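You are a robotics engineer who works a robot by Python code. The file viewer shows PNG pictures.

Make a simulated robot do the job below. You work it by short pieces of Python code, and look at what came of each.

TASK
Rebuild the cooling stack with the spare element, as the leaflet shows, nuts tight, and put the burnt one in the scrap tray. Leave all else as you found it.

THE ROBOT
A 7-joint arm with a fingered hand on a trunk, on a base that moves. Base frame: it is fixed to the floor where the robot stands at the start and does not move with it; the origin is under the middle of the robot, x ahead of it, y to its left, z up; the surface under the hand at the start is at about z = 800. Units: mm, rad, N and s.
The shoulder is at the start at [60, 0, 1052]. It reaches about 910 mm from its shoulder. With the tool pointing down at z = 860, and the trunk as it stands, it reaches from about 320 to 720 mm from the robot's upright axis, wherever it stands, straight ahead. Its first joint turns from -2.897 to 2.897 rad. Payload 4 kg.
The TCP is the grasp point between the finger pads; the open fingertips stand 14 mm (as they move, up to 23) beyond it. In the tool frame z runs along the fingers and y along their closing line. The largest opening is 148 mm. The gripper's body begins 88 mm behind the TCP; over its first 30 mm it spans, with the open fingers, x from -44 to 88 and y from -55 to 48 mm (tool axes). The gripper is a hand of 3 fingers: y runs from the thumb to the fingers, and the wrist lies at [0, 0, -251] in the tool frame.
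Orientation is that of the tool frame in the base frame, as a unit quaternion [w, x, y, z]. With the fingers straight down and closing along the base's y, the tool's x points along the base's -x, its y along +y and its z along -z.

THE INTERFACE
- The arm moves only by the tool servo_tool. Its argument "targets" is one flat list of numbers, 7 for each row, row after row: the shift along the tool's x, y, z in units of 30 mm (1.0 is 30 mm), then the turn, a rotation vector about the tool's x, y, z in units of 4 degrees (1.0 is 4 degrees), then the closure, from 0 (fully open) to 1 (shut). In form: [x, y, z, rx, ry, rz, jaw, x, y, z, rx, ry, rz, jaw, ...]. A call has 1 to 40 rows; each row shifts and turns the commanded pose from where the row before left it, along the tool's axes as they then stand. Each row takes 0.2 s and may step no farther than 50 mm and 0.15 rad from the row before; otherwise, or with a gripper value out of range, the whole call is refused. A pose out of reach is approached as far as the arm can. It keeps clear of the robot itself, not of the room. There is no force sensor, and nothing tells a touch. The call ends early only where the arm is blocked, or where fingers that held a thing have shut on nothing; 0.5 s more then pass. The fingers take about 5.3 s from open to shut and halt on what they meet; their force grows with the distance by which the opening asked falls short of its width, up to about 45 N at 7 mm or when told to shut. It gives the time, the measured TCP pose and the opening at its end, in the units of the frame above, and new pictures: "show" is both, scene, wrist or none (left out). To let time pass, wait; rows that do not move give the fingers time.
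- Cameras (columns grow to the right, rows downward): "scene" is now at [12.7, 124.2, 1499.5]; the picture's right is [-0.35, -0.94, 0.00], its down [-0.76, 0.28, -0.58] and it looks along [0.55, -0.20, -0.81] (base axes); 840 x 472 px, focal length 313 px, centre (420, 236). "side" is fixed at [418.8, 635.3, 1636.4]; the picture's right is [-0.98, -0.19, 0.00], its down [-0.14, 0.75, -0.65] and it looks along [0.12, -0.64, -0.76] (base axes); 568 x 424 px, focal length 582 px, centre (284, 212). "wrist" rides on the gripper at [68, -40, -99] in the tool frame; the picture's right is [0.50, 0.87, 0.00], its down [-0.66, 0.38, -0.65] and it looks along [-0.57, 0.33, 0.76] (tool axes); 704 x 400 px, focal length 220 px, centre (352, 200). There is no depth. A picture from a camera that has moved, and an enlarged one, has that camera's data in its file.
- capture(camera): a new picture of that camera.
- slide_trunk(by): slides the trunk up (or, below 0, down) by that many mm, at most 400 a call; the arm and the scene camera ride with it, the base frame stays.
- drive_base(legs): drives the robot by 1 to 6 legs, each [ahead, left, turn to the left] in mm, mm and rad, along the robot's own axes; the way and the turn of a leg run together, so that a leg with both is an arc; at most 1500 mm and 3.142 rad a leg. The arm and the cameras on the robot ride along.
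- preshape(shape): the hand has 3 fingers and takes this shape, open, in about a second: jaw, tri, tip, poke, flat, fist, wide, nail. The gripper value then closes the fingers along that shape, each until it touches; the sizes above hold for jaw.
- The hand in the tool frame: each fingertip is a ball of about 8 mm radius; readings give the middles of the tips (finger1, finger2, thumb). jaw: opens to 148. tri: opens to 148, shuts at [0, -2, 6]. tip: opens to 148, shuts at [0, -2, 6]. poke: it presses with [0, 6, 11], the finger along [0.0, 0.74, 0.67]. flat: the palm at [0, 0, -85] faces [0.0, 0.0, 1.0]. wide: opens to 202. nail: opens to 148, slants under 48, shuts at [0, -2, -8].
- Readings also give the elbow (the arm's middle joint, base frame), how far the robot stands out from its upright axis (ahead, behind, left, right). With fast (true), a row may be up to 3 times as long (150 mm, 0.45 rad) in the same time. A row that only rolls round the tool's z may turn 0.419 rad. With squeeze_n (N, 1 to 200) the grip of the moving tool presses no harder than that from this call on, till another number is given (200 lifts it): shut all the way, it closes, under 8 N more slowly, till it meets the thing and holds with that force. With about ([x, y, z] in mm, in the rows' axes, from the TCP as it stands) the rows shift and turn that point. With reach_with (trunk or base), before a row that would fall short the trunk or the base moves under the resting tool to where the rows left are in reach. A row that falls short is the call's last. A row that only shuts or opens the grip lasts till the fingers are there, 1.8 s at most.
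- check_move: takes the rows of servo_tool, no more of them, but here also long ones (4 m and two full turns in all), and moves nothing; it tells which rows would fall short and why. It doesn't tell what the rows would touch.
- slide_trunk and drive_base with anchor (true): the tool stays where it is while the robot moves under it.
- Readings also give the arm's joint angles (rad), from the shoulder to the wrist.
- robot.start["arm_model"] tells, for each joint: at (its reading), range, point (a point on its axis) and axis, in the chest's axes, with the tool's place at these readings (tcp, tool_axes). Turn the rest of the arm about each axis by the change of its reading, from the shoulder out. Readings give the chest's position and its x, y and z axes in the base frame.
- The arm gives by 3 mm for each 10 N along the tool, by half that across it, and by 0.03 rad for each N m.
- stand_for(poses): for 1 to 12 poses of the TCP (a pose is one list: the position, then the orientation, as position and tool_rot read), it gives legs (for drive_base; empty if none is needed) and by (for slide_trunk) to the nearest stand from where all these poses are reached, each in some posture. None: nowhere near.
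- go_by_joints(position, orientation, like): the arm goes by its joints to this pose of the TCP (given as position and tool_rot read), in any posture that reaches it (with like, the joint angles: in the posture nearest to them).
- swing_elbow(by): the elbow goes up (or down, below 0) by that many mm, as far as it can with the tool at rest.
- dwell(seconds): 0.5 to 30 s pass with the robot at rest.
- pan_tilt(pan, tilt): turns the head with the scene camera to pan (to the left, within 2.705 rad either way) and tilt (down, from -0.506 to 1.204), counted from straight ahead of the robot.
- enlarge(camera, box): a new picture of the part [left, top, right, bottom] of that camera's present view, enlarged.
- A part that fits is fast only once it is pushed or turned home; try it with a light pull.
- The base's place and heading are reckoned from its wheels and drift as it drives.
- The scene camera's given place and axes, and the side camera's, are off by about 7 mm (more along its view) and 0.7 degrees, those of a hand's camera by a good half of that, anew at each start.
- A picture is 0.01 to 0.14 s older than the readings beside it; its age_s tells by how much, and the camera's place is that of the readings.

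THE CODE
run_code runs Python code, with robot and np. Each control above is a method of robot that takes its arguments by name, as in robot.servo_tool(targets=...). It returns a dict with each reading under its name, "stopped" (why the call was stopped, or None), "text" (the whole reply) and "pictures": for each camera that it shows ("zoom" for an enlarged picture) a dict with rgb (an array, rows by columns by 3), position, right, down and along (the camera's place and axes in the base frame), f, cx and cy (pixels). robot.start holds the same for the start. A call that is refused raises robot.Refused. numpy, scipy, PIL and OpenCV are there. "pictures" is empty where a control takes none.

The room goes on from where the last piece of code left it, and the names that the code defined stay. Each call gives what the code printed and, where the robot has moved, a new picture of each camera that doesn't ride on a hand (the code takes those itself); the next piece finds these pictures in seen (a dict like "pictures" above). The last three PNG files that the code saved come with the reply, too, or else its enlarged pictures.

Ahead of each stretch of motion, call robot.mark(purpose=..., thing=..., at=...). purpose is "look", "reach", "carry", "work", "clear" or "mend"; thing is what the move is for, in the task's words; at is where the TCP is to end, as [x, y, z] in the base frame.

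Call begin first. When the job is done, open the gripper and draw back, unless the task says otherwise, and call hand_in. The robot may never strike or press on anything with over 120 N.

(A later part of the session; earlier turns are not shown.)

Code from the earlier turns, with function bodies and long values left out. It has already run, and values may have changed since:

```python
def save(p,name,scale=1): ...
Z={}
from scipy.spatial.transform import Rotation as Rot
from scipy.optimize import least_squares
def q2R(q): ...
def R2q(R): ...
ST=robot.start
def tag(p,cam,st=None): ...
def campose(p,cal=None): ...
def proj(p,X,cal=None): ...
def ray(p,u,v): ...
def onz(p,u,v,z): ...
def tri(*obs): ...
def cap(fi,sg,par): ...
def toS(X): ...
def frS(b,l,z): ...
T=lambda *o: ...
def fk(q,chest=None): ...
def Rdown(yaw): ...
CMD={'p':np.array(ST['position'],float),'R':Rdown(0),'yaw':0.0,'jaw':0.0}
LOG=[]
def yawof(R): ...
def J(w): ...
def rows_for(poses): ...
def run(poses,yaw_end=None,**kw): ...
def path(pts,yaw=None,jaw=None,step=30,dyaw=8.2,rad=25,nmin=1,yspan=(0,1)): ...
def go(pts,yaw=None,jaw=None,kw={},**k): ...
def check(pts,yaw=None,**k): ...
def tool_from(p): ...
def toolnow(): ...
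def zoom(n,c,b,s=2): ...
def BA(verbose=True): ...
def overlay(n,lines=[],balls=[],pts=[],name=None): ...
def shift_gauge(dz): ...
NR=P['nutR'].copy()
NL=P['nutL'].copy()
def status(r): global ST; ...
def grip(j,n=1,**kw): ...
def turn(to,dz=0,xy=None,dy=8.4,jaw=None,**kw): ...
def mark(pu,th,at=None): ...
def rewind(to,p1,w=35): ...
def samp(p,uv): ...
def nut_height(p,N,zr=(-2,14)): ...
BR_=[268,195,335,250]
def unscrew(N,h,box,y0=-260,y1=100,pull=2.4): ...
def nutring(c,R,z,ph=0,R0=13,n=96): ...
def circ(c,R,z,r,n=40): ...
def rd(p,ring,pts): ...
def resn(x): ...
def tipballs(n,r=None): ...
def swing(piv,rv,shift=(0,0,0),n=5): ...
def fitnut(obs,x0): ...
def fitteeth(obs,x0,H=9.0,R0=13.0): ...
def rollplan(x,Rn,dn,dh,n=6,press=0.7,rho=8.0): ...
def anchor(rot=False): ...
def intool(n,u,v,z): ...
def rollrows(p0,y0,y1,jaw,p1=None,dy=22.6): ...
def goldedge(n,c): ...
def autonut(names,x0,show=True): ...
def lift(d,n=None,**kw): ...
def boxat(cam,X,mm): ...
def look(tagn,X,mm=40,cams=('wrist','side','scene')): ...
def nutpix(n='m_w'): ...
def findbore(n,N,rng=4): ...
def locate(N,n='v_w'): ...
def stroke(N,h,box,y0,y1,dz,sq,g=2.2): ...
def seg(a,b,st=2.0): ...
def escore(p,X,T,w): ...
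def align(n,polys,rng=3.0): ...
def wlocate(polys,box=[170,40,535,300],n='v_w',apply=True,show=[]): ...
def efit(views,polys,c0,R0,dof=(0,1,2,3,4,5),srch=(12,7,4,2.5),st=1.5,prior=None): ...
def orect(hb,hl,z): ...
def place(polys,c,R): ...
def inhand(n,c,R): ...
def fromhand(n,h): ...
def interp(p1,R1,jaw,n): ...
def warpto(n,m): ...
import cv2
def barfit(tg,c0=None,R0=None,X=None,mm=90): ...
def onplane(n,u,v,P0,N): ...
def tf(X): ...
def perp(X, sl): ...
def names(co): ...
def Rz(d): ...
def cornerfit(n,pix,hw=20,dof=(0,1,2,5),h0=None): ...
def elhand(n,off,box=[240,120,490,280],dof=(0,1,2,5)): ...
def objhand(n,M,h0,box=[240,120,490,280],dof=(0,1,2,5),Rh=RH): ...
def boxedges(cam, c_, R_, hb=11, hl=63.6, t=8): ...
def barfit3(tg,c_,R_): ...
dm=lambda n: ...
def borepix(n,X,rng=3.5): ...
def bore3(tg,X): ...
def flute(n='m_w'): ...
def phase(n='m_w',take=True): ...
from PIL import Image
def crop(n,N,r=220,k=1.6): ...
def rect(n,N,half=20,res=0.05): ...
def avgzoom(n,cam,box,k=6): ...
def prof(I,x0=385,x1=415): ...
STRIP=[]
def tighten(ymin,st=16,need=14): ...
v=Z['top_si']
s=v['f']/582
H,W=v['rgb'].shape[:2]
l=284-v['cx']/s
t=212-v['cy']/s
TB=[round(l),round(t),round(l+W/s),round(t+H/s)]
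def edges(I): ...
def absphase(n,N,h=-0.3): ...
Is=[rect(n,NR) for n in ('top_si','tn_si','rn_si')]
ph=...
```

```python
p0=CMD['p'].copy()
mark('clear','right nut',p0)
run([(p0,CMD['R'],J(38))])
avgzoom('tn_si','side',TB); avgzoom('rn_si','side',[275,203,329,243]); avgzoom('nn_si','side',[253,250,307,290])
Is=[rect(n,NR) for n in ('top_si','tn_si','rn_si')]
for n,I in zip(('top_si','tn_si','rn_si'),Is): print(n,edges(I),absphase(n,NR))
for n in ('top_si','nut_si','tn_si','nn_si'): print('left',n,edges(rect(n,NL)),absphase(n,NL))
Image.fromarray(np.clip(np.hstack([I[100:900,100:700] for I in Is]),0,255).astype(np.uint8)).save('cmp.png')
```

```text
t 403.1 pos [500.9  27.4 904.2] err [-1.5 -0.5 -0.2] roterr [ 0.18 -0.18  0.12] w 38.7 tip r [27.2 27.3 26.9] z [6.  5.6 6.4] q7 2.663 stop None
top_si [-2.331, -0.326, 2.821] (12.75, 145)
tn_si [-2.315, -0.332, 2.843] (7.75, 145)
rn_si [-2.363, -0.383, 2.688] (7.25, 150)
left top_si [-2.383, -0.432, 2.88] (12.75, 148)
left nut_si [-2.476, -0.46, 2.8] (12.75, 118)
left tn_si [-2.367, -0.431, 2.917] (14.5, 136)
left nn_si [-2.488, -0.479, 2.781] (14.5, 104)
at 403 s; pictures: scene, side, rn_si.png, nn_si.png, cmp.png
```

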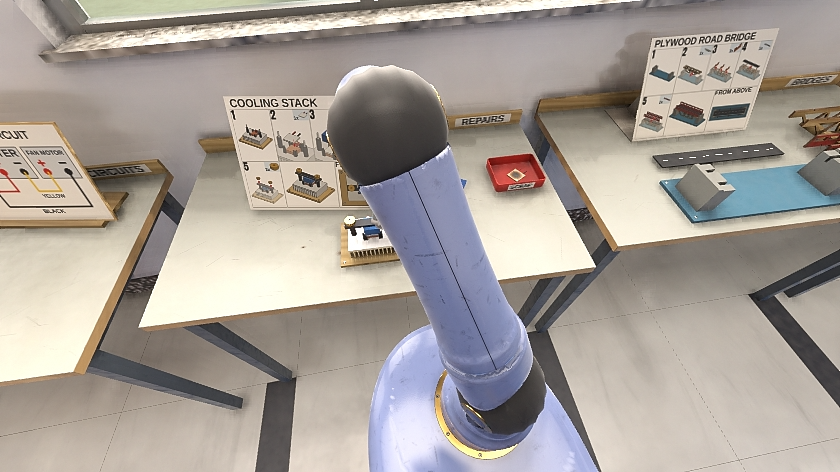

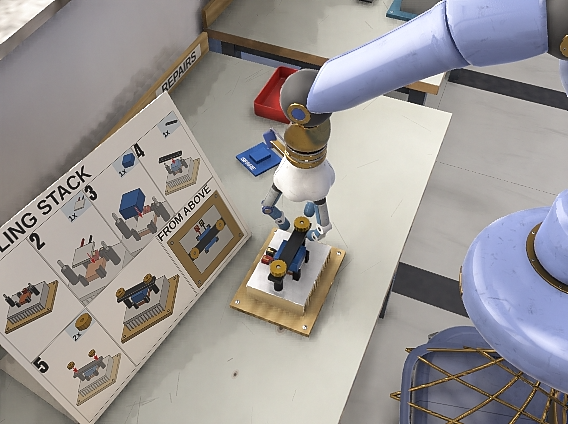

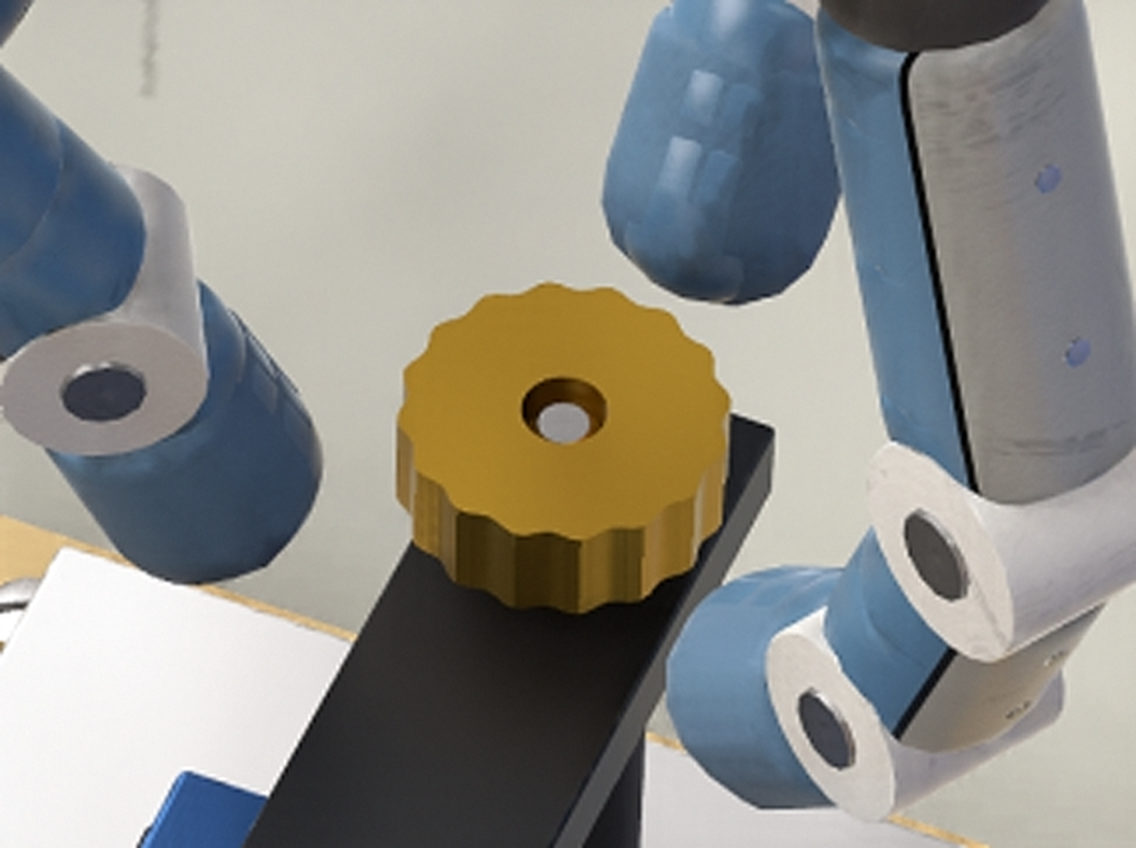

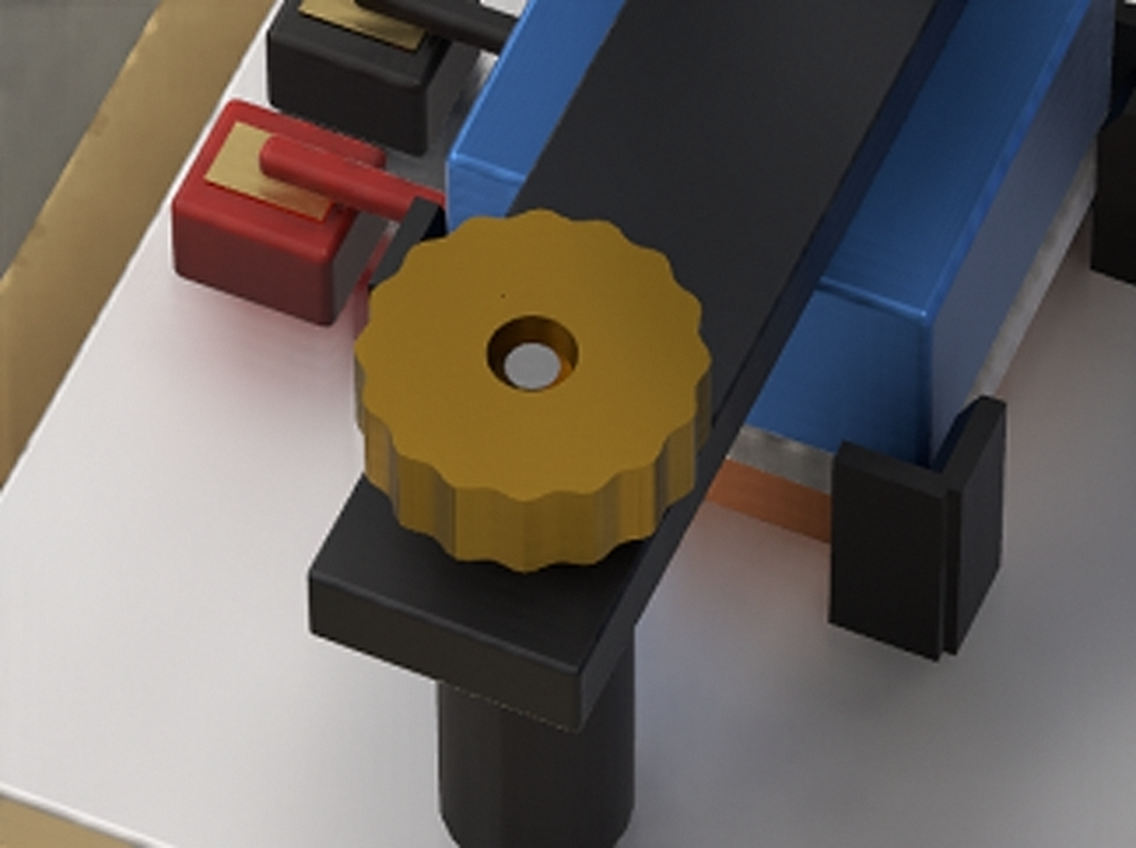

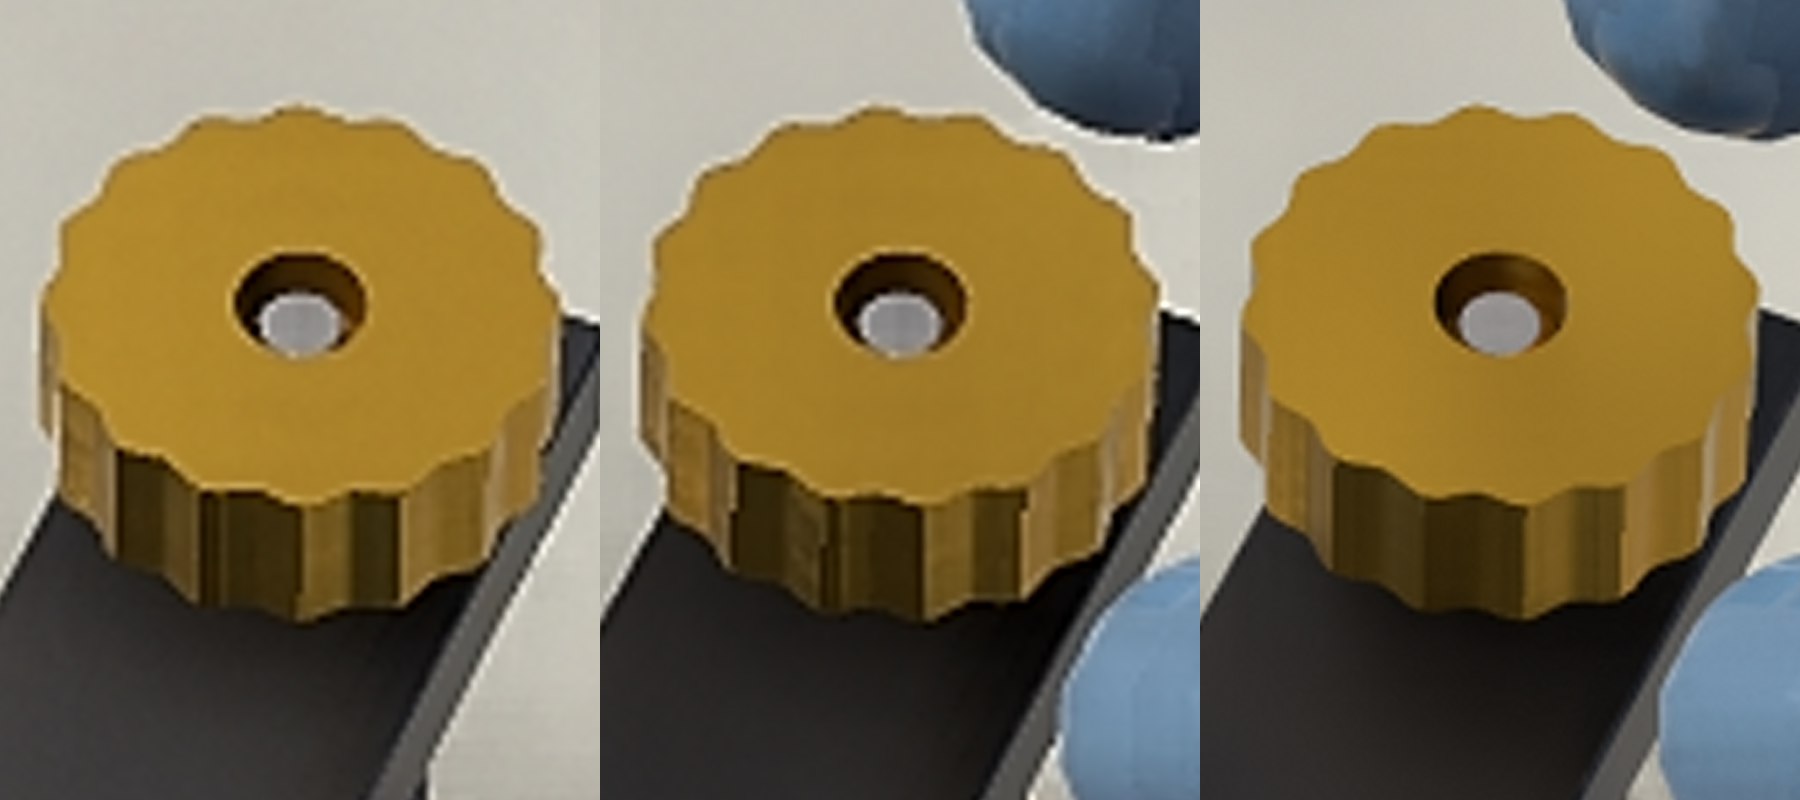

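```python
def rimfit(n,N,h0,ph0):
    """height and flute phase from sub-pixel points on the top rim of the knurl"""
    q=Z[n]; X=N+[0,0,h0]; a=np.linspace(0,2*np.pi,360,endpoint=False); ring=np.stack([np.cos(a),-np.sin(a),0*a],1)
    r0=12.5+0.55-0.87*np.abs(np.sin(8*(a-np.radians(ph0)))); ds=np.arange(-0.9,0.91,0.05); pts=[]
    Pf=np.stack([samp(q,proj(q,X+(r0+d)[:,None]*ring)) for d in ds],1).astype(float)
    ref=np.median(Pf[:,:3].reshape(-1,3),0)
    for i in range(360):
        p=Pf[i]; ci,co=p[:3].mean(0),p[-3:].mean(0)
        if np.linalg.norm(ci/ci.sum()-ref/ref.sum())>0.06 or np.linalg.norm(ci-co)<45: continue
        if co[2]>co[0]+15 : continue
        w=(p-ci)@(co-ci)/((co-ci)@(co-ci)); k=np.where(w>0.5)[0][0]
        if k==0: continue
        d=ds[k-1]+0.05*(0.5-w[k-1])/(w[k]-w[k-1]); pts.append((a[i],r0[i]+d))
    A,r=np.array(pts).T; o,R=campose(q,None); v=(X-o); g=v[:2]/-v[2]      # shift in the plane for 1 mm more height
    u=np.stack([np.cos(A),-np.sin(A)],1); gp=np.array([-g[1],g[0]])/np.linalg.norm(g)
    M=np.c_[u@g,u@gp,np.ones(len(A)),np.cos(16*A),np.sin(16*A),np.cos(32*A),np.sin(32*A)]
    s=least_squares(lambda x:M@x-r,np.linalg.lstsq(M,r,rcond=None)[0],loss='cauchy',f_scale=0.06)
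    return 'h %.3f side %.3f R %.3f phase %.2f n %d (far %d) sd %.3f'%(h0+s.x[0],s.x[1],s.x[2],np.degrees(np.arctan2(s.x[4],s.x[3]))/16%22.5,len(A),(u@g>0).sum(),1.48*np.median(np.abs(s.fun)))
def borefit(n,N,h0):
    q=Z[n]; X=N+[0,0,h0]; o,R=campose(q,None); v=X-o; g=v[:2]/-v[2]; a0=np.arctan2(g[1],g[0]); a=a0+np.radians(np.arange(-125,126,3)); ring=np.stack([np.cos(a),np.sin(a),0*a],1)
    ds=np.arange(2.6,4.01,0.04); Pf=np.stack([samp(q,proj(q,X+d*ring))[:,0] for d in ds],1).astype(float); r=[]; A=[]
    for ai,p in zip(a,Pf):
        lo,hi=p[:4].mean(),p[-4:].mean()
        if hi-lo<50: continue
        w=(p-lo)/(hi-lo); k=np.where(w<0.5)[0][-1]; r.append(ds[k]+0.04*(0.5-w[k])/(w[k+1]-w[k])); A.append(ai)
    A=np.array(A); u=np.stack([np.cos(A),np.sin(A)],1); M=np.c_[u@g,u@[-g[1],g[0]],np.ones(len(A))]; x=np.linalg.lstsq(M,np.array(r),rcond=None)[0]
    return 'bore h %.3f R %.3f'%(h0+x[0],x[2])
avgzoom('w_si','side',BR_)
for n,h0 in (('v_si',0.35),('w_si',-0.3),('rn_si',-0.3),('tn_si',-0.3),('top_si',-0.3)): print('right',n,rimfit(n,NR,h0,absphase(n,NR,h0)[0]),borefit(n,NR,h0))
for n in ('nn_si','nut_si','tn_si','top_si'): print('left',n,rimfit(n,NL,-0.4,absphase(n,NL)[0]),borefit(n,NL,-0.4))
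print(type(LOG),len(LOG),LOG[0] if len(LOG) else None)
```

```text
right v_si h 0.384 side -0.074 R 12.668 phase 9.76 n 183 (far 82) sd 0.036 bore h 0.416 R 3.331
right w_si h -0.284 side -0.039 R 12.650 phase 7.38 n 317 (far 180) sd 0.037 bore h -0.269 R 3.331
right rn_si h -0.260 side -0.027 R 12.648 phase 7.42 n 317 (far 180) sd 0.033 bore h -0.247 R 3.340
right tn_si h -0.350 side -0.039 R 12.653 phase 7.46 n 323 (far 180) sd 0.066 bore h -0.268 R 3.297
right top_si h -0.306 side -0.044 R 12.638 phase 12.72 n 332 (far 180) sd 0.060 bore h -0.246 R 3.294
left nn_si h -0.440 side -0.004 R 12.665 phase 14.56 n 271 (far 157) sd 0.029 bore h -0.459 R 3.362
left nut_si h -0.416 side 0.051 R 12.651 phase 12.67 n 320 (far 156) sd 0.026 bore h -0.401 R 3.324
left tn_si h -0.418 side -0.021 R 12.696 phase 14.54 n 317 (far 156) sd 0.056 bore h -0.481 R 3.302
left top_si h -0.423 side -0.019 R 12.683 phase 12.75 n 323 (far 156) sd 0.052 bore h -0.456 R 3.292
<class 'list'> 194 {'stopped': None, 'text': "time_s: 6.4\nposition: [503.4, 28.1, 938.0]\ntool_rot: [0.0, 0.852, -0.524, -0.001]\ngrip_width: 39.1\nshape: jaw\nfingertips: [[23.8, 14.1, 6.3], [-23.7, 14.9, 5.6], [0.5, -27.6, 5.7]]\njoint angles: [-0.387, 0.414, -0.405, 1.812, 0.197, 0.958, 2.573]\nelbow: [218.3, 49.6, 1348.0]\njoints allow a turn about the tool's z of: [1.047, -6.283]\ntrunk travel left (down, up): [-487.0, 103.0]\nrobot x, y, heading: [3.2, -1.2, -0.003]\nstands out: [596.0, 285.0, 316.0, 261.0]\nchest position: [0.5, 1.3, 1050.0]\nchest axes: [[1.0, 0.0, -0.0001], [0.0, 1.0, -0.0001], [0.0001, 0.0001, 1.0]]\nhead pan, tilt: [-0.354, 0.949]", 'time_s': 6.4, 'position': [503.4, 28.1, 938.0], 'tool_rot': [0.0, 0.852, -0.524, -0.001], 'grip_width': 39.1, 'shape': 'jaw', 'fingertips': [[23.8, 14.1, 6.3], [-23.7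, 14.9, 5.6], [0.5, -27.6, 5.7]], 'joint angles': [-0.387, 0.414, -0.405, 1.812, 0.197, 0.958, 2.573], 'elbow': [218.3, 49.6, 1348.0], "joints allow a turn about the tool's z of": [1.047, -6.283], 'trunk travel left (down, up)': [-487.0, 103.0], 'robot x, y, heading': [3.2, -1.2, -0.003], 'stands out': [596.0, 285.0, 316.0, 261.0], 'chest position': [0.5, 1.3, 1050.0], 'chest axes': [[1.0, 0.0, -0.0001], [0.0, 1.0, -0.0001], [0.0001, 0.0001, 1.0]], 'head pan, tilt': [-0.354, 0.949]}
at 403 s; pictures: w_si.png
```

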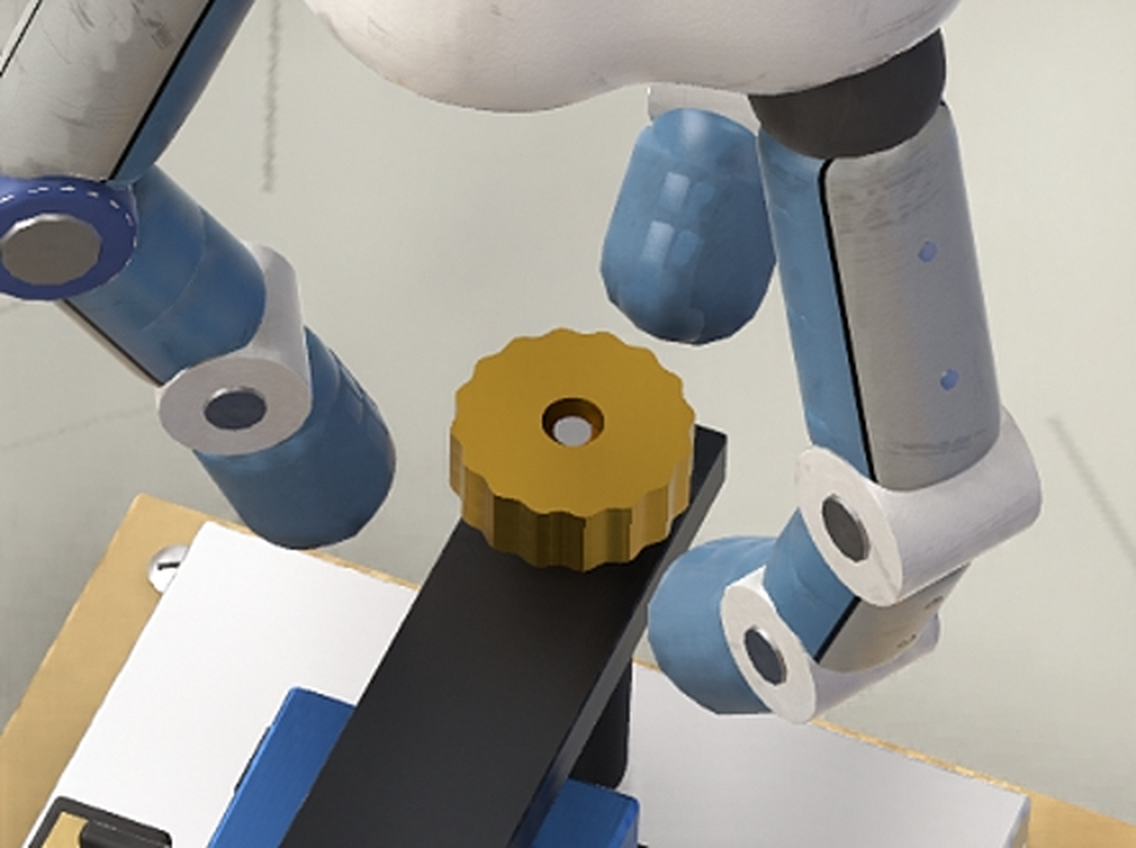

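```python
def row(r):
    w,x,y,z=r['tool_rot']; R=Rot.from_quat([x,y,z,w]).as_matrix(); yaw=np.degrees(np.arctan2(-R[0,1],R[1,1])); T=np.array(r['fingertips'])
    a=np.degrees(np.arctan2(T[:,1],T[:,0]))-[30,150,-90]; a=(a+180)%360-180
    return 't %.1f pos %s yaw %.1f w %.1f twist %s mean %.1f q7 %.2f'%(r['time_s'],r['position'],yaw,r['grip_width'],a.round(0),a.mean(),r['joint angles'][6])
for r in LOG[:48]: print(row(r))
print()
for r in LOG[-32:]: print(row(r))
```

```text
t 6.4 pos [503.4, 28.1, 938.0] yaw 116.8 w 39.1 twist [ 1. -2.  1.] mean -0.2 q7 2.57
Traceback (most recent call last):
  File "code145", line 5, in <module>
    for r in LOG[:48]: print(row(r))
                             ~~~^^^
  File "code145", line 2, in row
    w,x,y,z=r['tool_rot']; R=Rot.from_quat([x,y,z,w]).as_matrix(); yaw=np.degrees(np.arctan2(-R[0,1],R[1,1])); T=np.array(r['fingertips'])
            ~^^^^^^^^^^^^
KeyError: 'tool_rot'
at 403 s; pictures: none, as the robot has not moved
```

```python
def row(r):
    R=r['R']; yaw=np.degrees(np.arctan2(-R[0,1],R[1,1])); T=r['tips']
    a=np.degrees(np.arctan2(T[:,1],T[:,0]))-[30,150,-90]; a=(a+180)%360-180
    return 'cmd %s yaw %.1f r %.1f twist %s mean %.1f q7 %.2f'%(r['cmd'].round(2),yaw,np.hypot(T[:,0],T[:,1]).mean(),a.round(0),a.mean(),r['q'][6])
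for i,r in enumerate(LOG[1:62]): print(i+1,row(r))
print()
for r in LOG[-36:]: print(row(r))
```

```text
116.9 r 18.1 twist [-3.  1. -1.] mean -1.1 q7 2.54
3 cmd [502.39  27.91 904.79] yaw 173.1 r 17.1 twist [-5. -2. -1.] mean -3.0 q7 1.67
4 cmd [502.39  27.91 905.59] yaw 80.4 r 16.6 twist [ 4. -0. -1.] mean 1.1 q7 -2.48
5 cmd [502.39  27.91 905.19] yaw 99.9 r 25.2 twist [-1. -0.  0.] mean -0.4 q7 2.81
6 cmd [502.39  27.91 905.19] yaw 100.1 r 18.3 twist [-3.  0.  2.] mean 0.0 q7 2.80
7 cmd [502.39  27.91 907.19] yaw 100.1 r 17.1 twist [ 2.  1. -1.] mean 1.0 q7 -2.79
8 cmd [502.39  27.91 905.29] yaw 100.2 r 25.7 twist [ 0. -1.  2.] mean 0.5 q7 2.79
9 cmd [502.39  27.91 905.29] yaw 100.3 r 17.5 twist [ 4. -4.  1.] mean -0.0 q7 2.79
10 cmd [502.39  27.91 907.69] yaw 99.9 r 17.0 twist [-1.  3.  1.] mean 1.1 q7 -2.79
11 cmd [502.39  27.91 906.34] yaw 99.8 r 25.3 twist [ 2.  1. -1.] mean 0.7 q7 2.80
12 cmd [502.39  27.91 906.34] yaw 100.1 r 17.4 twist [ 3. -1.  1.] mean 0.7 q7 2.80
13 cmd [502.39  27.91 908.74] yaw 100.1 r 17.1 twist [-0.  4.  1.] mean 1.6 q7 -2.79
14 cmd [502.39  27.91 907.44] yaw 99.8 r 25.3 twist [-1.  1.  1.] mean 0.6 q7 2.80
15 cmd [502.39  27.91 907.44] yaw 100.2 r 17.1 twist [ 3. -2.  1.] mean 0.9 q7 2.79
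16 cmd [502.39  27.91 909.84] yaw 100.1 r 17.0 twist [-1. -2. -0.] mean -1.2 q7 -2.79
17 cmd [502.68  27.39 922.7 ] yaw 99.9 r 8.9 twist [-17.  23.  -5.] mean 0.7 q7 -2.80
18 cmd [507.25  22.19 920.95] yaw 101.0 r 8.6 twist [-8. 20.  4.] mean 5.6 q7 -2.91
19 cmd [506.04  21.73 923.33] yaw 100.6 r 8.4 twist [-12.  20.   0.] mean 2.9 q7 -2.81
20 cmd [509.55  19.81 919.37] yaw 99.9 r 6.5 twist [  9. -11.  -1.] mean -1.0 q7 -2.73
21 cmd [502.39  27.91 907.19] yaw 56.1 r 27.4 twist [-0.  0. -1.] mean -0.1 q7 -2.03
22 cmd [502.39  27.91 907.19] yaw 56.2 r 17.8 twist [-3.  1.  1.] mean -0.1 q7 -2.04
23 cmd [502.39  27.91 909.69] yaw 96.1 r 18.3 twist [ 6. -5. -1.] mean -0.1 q7 -2.64
24 cmd [502.39  28.51 907.19] yaw 99.9 r 25.3 twist [ 1. -3.  1.] mean -0.3 q7 2.86
25 cmd [502.39  28.51 907.19] yaw 100.2 r 17.9 twist [ 1.  1. -1.] mean 0.4 q7 2.85
26 cmd [502.39  28.51 908.79] yaw -140.0 r 17.0 twist [ 18. -13.   0.] mean 1.7 q7 0.99
27 cmd [502.39  28.51 909.29] yaw -20.1 r 17.3 twist [-2. 26.  1.] mean 8.4 q7 -0.90
28 cmd [502.39  28.51 909.79] yaw 100.3 r 18.3 twist [ 1. -3.  1.] mean -0.2 q7 -2.71
29 cmd [502.39  27.91 910.29] yaw 110.8 r 17.4 twist [-7. -1.  1.] mean -2.4 q7 -2.86
30 cmd [502.39  28.21 906.39] yaw 65.8 r 25.5 twist [ 0. -0.  1.] mean 0.4 q7 -2.19
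31 cmd [502.39  28.21 906.39] yaw 66.0 r 16.9 twist [-2. -1.  1.] mean -0.6 q7 -2.19
32 cmd [502.39  28.21 906.69] yaw 99.9 r 17.4 twist [2. 4. 1.] mean 2.3 q7 -2.68
33 cmd [502.69  26.71 908.89] yaw 99.8 r 17.4 twist [-0. -3.  1.] mean -0.6 q7 -2.69
34 cmd [502.69  26.71 912.39] yaw 99.8 r 18.1 twist [-0.  1.  1.] mean 0.6 q7 -2.69
35 cmd [502.69  26.71 918.39] yaw 99.7 r 17.9 twist [-2. -4.  1.] mean -1.8 q7 -2.70
36 cmd [489.81 -73.79 824.  ] yaw -20.2 r 17.5 twist [ 2. -3.  1.] mean 0.0 q7 -1.04
37 cmd [489.81 -73.79 814.  ] yaw -19.9 r 17.5 twist [ 2. -3.  1.] mean 0.0 q7 -1.04
38 cmd [489.81 -73.79 814.  ] yaw -19.9 r 25.9 twist [ 1.  1. -1.] mean 0.6 q7 -1.04
39 cmd [523.5  121.6  917.87] yaw 100.3 r 26.5 twist [-0.  0.  0.] mean -0.0 q7 3.00
40 cmd [523.5  121.6  904.67] yaw 105.3 r 26.5 twist [-0.  0.  0.] mean -0.0 q7 2.89
41 cmd [523.5  121.6  904.67] yaw 105.2 r 17.4 twist [ 4. -3.  2.] mean 0.8 q7 2.89
42 cmd [523.5  121.6  905.67] yaw 121.3 r 16.9 twist [2. 0. 2.] mean 1.6 q7 -2.90
43 cmd [523.5  121.6  904.57] yaw 104.7 r 25.6 twist [ 0. -1. -0.] mean -0.3 q7 2.89
44 cmd [523.5  121.6  904.57] yaw 105.0 r 19.3 twist [-1. -0.  1.] mean -0.2 q7 2.89
45 cmd [523.5  121.6  905.57] yaw 121.6 r 17.4 twist [-4. -1.  0.] mean -1.5 q7 -2.91
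46 cmd [523.5  121.6  905.67] yaw 105.1 r 25.1 twist [-1. -1. -2.] mean -1.5 q7 2.90
47 cmd [523.5  121.6  905.67] yaw 105.2 r 17.6 twist [-0.  1.  2.] mean 0.8 q7 2.89
48 cmd [523.5  121.6  906.67] yaw 121.2 r 17.1 twist [-2.  5.  2.] mean 1.5 q7 -2.90
49 cmd [523.5  121.6  905.32] yaw 101.8 r 24.9 twist [0. 1. 0.] mean 0.5 q7 2.93
50 cmd [523.5  121.6  905.32] yaw 102.3 r 16.8 twist [ 2. -1. -2.] mean -0.5 q7 2.92
51 cmd [523.5  121.6  906.72] yaw 124.2 r 16.6 twist [ 1.  1. -1.] mean 0.4 q7 -2.97
52 cmd [523.8  122.   911.22] yaw 124.3 r 17.9 twist [-1.  4. -1.] mean 0.6 q7 -2.93
53 cmd [523.8  122.   918.22] yaw 124.2 r 18.1 twist [-4.  4. -1.] mean -0.4 q7 -2.94
54 cmd [ 468.95 -150.59  814.6 ] yaw 80.2 r 17.9 twist [-4.  4. -1.] mean -0.4 q7 -2.65
55 cmd [ 469.35 -151.19  814.6 ] yaw 80.2 r 26.5 twist [ 0.  1. -0.] mean 0.4 q7 -2.65
56 cmd [507.29  76.02 912.  ] yaw 77.7 r 31.7 twist [-1.  0. -1.] mean -0.6 q7 -2.23
57 cmd [507.09  76.07 893.2 ] yaw 77.6 r 31.7 twist [-1.  0. -1.] mean -0.6 q7 -2.21
58 cmd [507.09  76.07 893.2 ] yaw 77.7 r 25.1 twist [ 1. -0.  0.] mean 0.4 q7 -2.21
59 cmd [507.09  76.07 897.2 ] yaw 77.6 r 25.1 twist [ 1. -0.  0.] mean 0.4 q7 -2.21
60 cmd [507.09  76.07 908.2 ] yaw 77.6 r 25.1 twist [ 1. -0.  0.] mean 0.4 q7 -2.23
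61 cmd [507.55  75.35 894.4 ] yaw 77.7 r 25.1 twist [ 1. -0.  0.] mean 0.4 q7 -2.21

cmd [523.5  121.6  906.67] yaw 120.1 r 17.3 twist [-0.  0.  0.] mean -0.0 q7 -2.88
cmd [523.5  121.6  905.67] yaw 107.8 r 17.0 twist [6. 3. 4.] mean 4.1 q7 2.85
cmd [523.5  121.6  905.87] yaw 120.4 r 25.8 twist [ 0.  3. -0.] mean 0.9 q7 -2.88
cmd [523.5  121.6  905.87] yaw 120.3 r 19.5 twist [-0. -0.  2.] mean 0.7 q7 -2.88
cmd [523.5  121.6  904.87] yaw 108.0 r 17.5 twist [-0.  1. -1.] mean -0.1 q7 2.84
cmd [523.5  121.6  905.07] yaw 120.6 r 25.1 twist [-0. -1. -0.] mean -0.7 q7 -2.88
cmd [523.5  121.6  905.07] yaw 120.2 r 17.3 twist [ 6. -5.  2.] mean 1.1 q7 -2.87
cmd [523.5  121.6  904.47] yaw -128.1 r 16.8 twist [ 4. -2.  2.] mean 1.2 q7 0.92
cmd [523.5  121.6  904.47] yaw -167.9 r 17.4 twist [ 3. -2.  2.] mean 0.8 q7 1.55
cmd [523.5  121.6  904.47] yaw 176.0 r 17.4 twist [ 3. -2.  2.] mean 0.8 q7 1.80
cmd [523.5  121.6  904.47] yaw 160.3 r 17.4 twist [ 3. -2.  2.] mean 0.8 q7 2.04
cmd [523.5  121.6  904.47] yaw 144.4 r 17.4 twist [ 3. -2.  2.] mean 0.8 q7 2.28
cmd [523.5  121.6  904.47] yaw 128.1 r 17.3 twist [-3. -2.  2.] mean -1.3 q7 2.53
cmd [523.5  121.6  904.47] yaw 112.3 r 17.5 twist [-7. -2.  2.] mean -2.5 q7 2.78
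cmd [523.5  121.6  904.97] yaw -167.6 r 26.0 twist [ 1.  1. -0.] mean 0.4 q7 1.54
cmd [523.5  121.6  904.47] yaw -167.8 r 17.0 twist [0. 1. 0.] mean 0.3 q7 1.54
cmd [523.5  121.6  904.47] yaw 176.2 r 17.0 twist [-13.  -8.   0.] mean -6.8 q7 1.79
cmd [523.5  121.6  904.47] yaw 160.3 r 16.2 twist [-10.  -5.  -1.] mean -5.2 q7 2.03
cmd [523.5  121.6  904.47] yaw 144.7 r 16.2 twist [-10.  -5.  -1.] mean -5.2 q7 2.28
cmd [523.5  121.6  904.47] yaw 128.4 r 16.1 twist [-8. -5. -1.] mean -4.7 q7 2.52
cmd [523.5  121.6  904.47] yaw 112.5 r 13.4 twist [130.  84.   1.] mean 71.8 q7 2.77
cmd [523.5 121.6 924. ] yaw 112.4 r 26.6 twist [-2.  0.  1.] mean -0.2 q7 2.78
cmd [502.39  27.91 905.59] yaw -119.9 r 27.3 twist [3. 1. 1.] mean 1.5 q7 0.56
cmd [502.39  27.91 905.29] yaw -120.0 r 18.8 twist [ 2.  3. -2.] mean 1.0 q7 0.56
cmd [502.39  27.91 904.94] yaw 104.6 r 17.3 twist [ 1. -2. -0.] mean -0.5 q7 2.68
cmd [502.39  27.91 904.99] yaw 58.4 r 25.2 twist [-2. -0. -0.] mean -0.6 q7 -2.20
cmd [502.39  27.91 904.99] yaw 58.2 r 19.2 twist [ 2. -1.  2.] mean 0.9 q7 -2.19
cmd [502.39  27.91 904.44] yaw -165.8 r 16.7 twist [ 0. -4.  0.] mean -1.4 q7 1.30
cmd [502.39  27.91 904.44] yaw 178.1 r 16.7 twist [ 0. -4.  0.] mean -1.4 q7 1.55
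cmd [502.39  27.91 904.44] yaw 162.0 r 16.6 twist [-4. -4.  0.] mean -2.8 q7 1.80
cmd [502.39  27.91 904.44] yaw 146.3 r 16.6 twist [-4. -4.  0.] mean -2.8 q7 2.04
cmd [502.39  27.91 904.44] yaw 130.5 r 17.3 twist [ -7. -11.   0.] mean -5.9 q7 2.29
cmd [502.39  27.91 904.44] yaw 122.4 r 17.3 twist [ -7. -11.   0.] mean -5.9 q7 2.41
cmd [502.39  27.91 904.44] yaw 114.7 r 17.7 twist [-7. -7.  0.] mean -4.7 q7 2.53
cmd [502.39  27.91 904.44] yaw 106.0 r 14.8 twist [ 4. 81.  0.] mean 28.4 q7 2.66
cmd [502.39  27.91 904.44] yaw 106.1 r 27.1 twist [ 1.  1. -1.] mean 0.6 q7 2.66
at 403 s; pictures: none, as the robot has not moved
```

```python
p0=CMD['p'].copy(); end=np.array([430,-70,1040.])
mark('clear','cooling stack',end)
go([[p0[0],p0[1],975],end],None,0,step=22,rad=35)
avgzoom('fin_si','side',TB,3); zoom('fin_sc','scene',[325,160,435,272]); zoom('fin_tray','side',[225,60,345,180])
print(ST['grip_width'])
```

```text
t 405.9 pos [ 431.5  -70.5 1039.1] err [ 1.5 -0.5 -0.9] roterr [ 0.21 -0.34  0.07] w 146.9 tip r [82.3 82.7 81.7] z [5.7 5.7 5.8] q7 2.601 stop None
146.9
at 406 s; pictures: scene, side, fin_si.png, fin_sc.png, fin_tray.png
```

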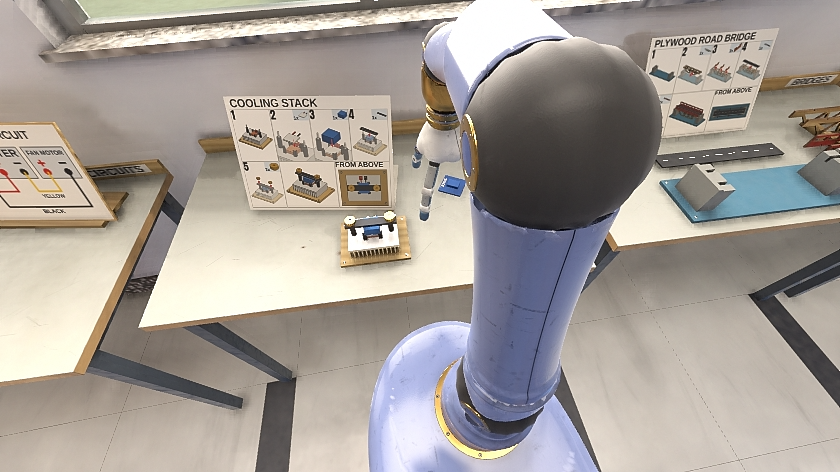

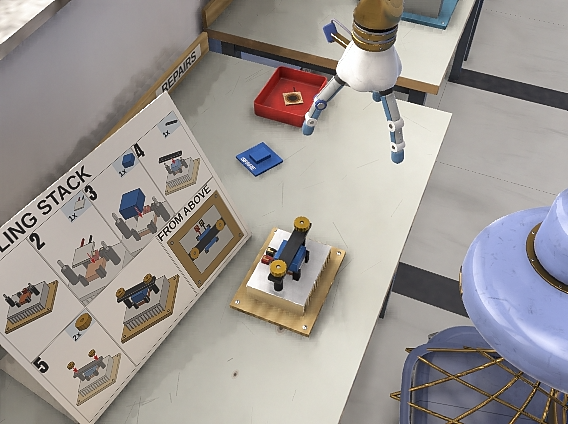

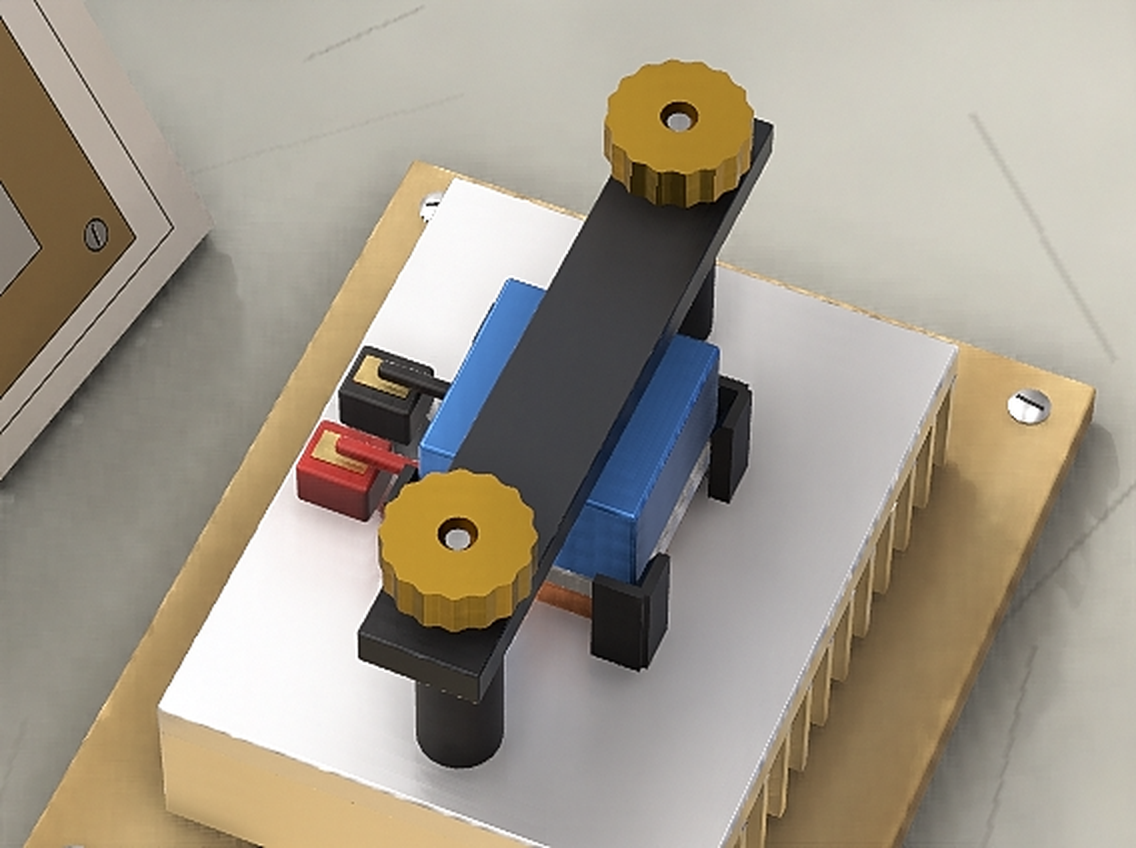

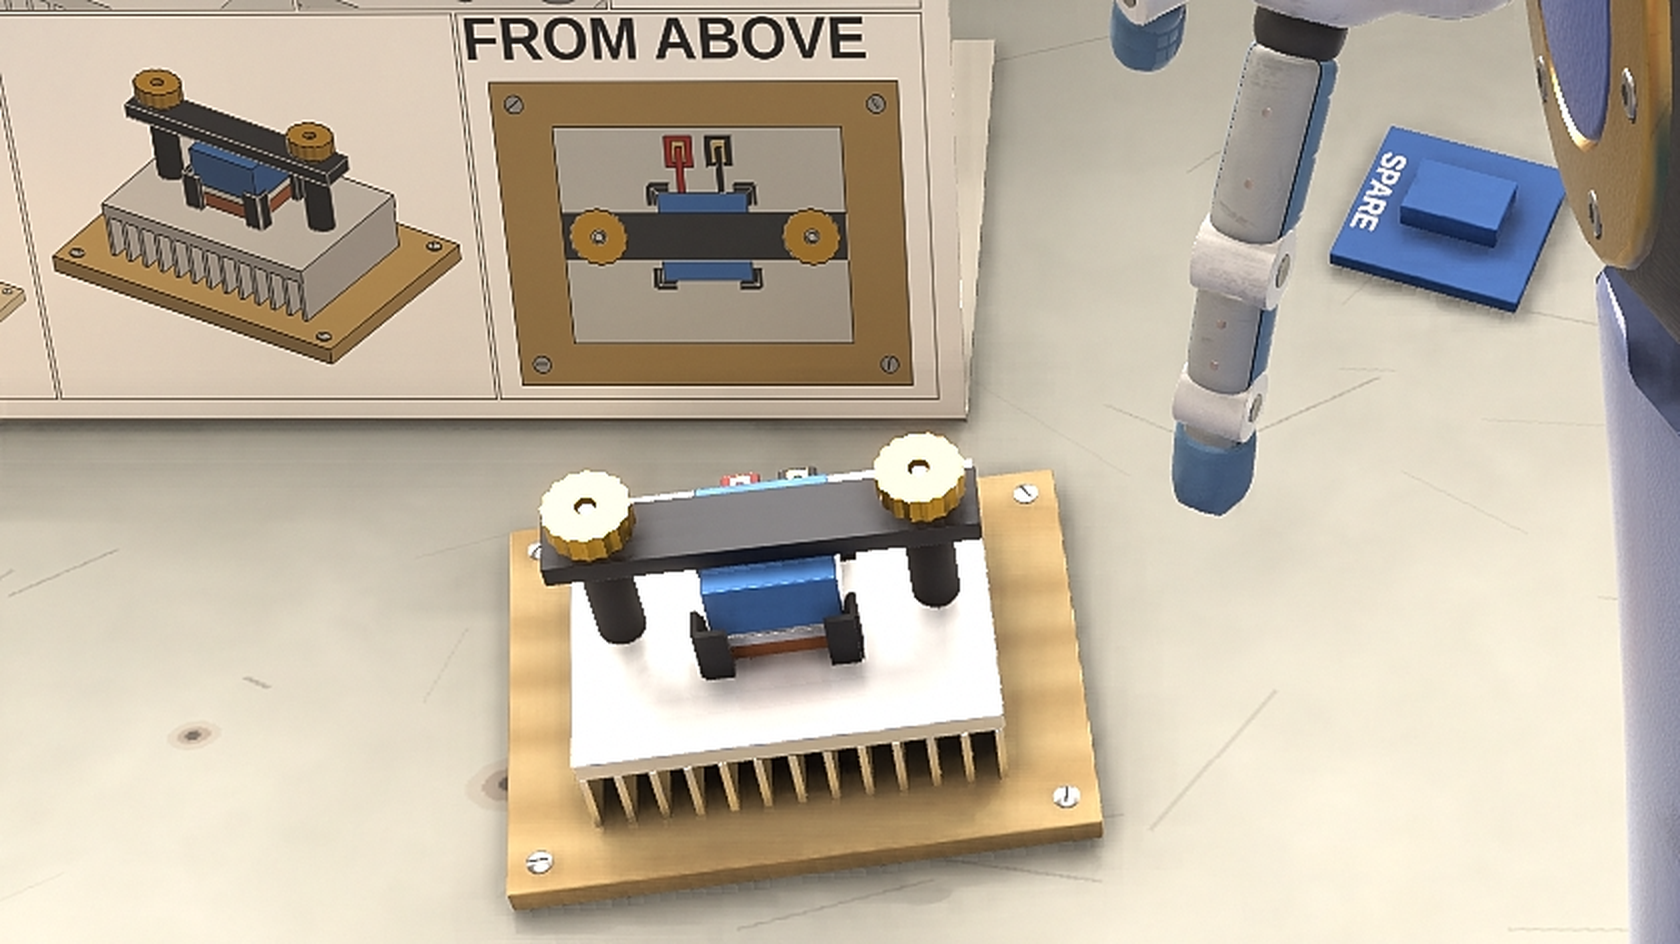

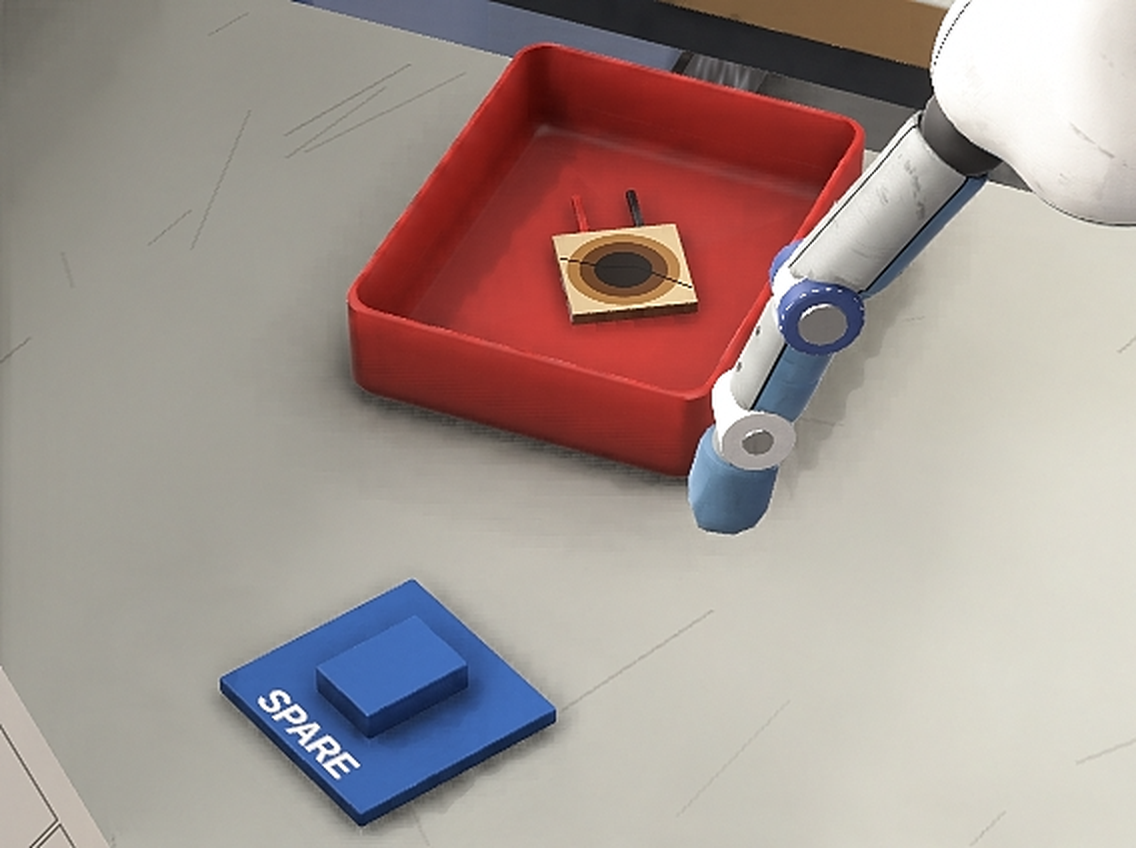

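```python
a=robot.start['pictures']['side']['rgb']; b=robot.capture(camera='side')['pictures']['side']['rgb']
Image.fromarray(cv2.resize(np.hstack([a,b]),None,fx=1.5,fy=1.5,interpolation=cv2.INTER_CUBIC)).save('cmp.png')
for nm,N,h in (('right',NR,-0.3),('left',NL,-0.4)):
    for n in ('top_si','fin_si'): print(nm,n,rimfit(n,N,h,absphase(n,N,h)[0]),borefit(n,N,h))
```

```text
right top_si h -0.306 side -0.044 R 12.638 phase 12.72 n 332 (far 180) sd 0.060 bore h -0.246 R 3.294
right fin_si h -0.349 side -0.044 R 12.651 phase 7.46 n 326 (far 180) sd 0.063 bore h -0.276 R 3.304
left top_si h -0.423 side -0.019 R 12.683 phase 12.75 n 323 (far 156) sd 0.052 bore h -0.456 R 3.292
left fin_si h -0.418 side -0.020 R 12.690 phase 14.52 n 335 (far 156) sd 0.052 bore h -0.479 R 3.295
at 406 s; pictures: cmp.png
```

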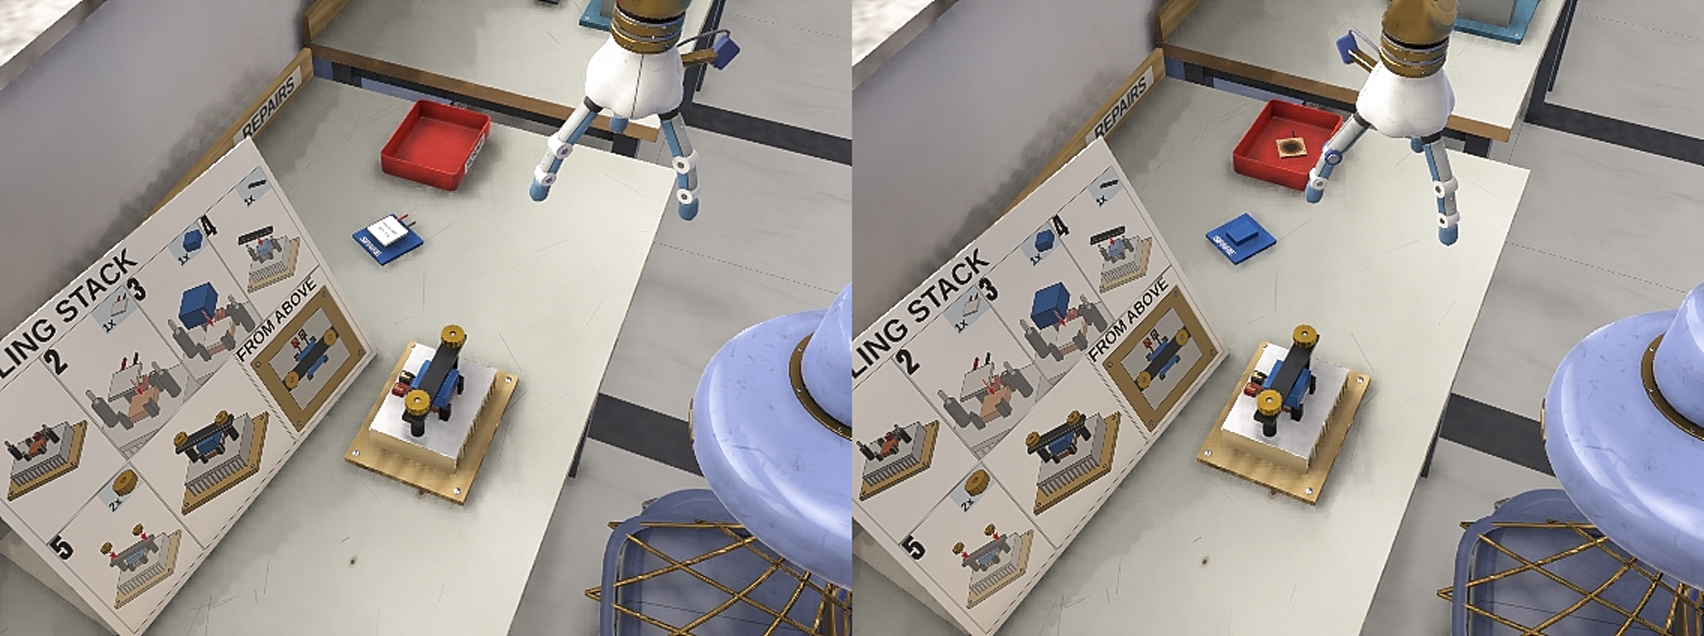

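Request:
hand_in()

```text
Handed in.
```

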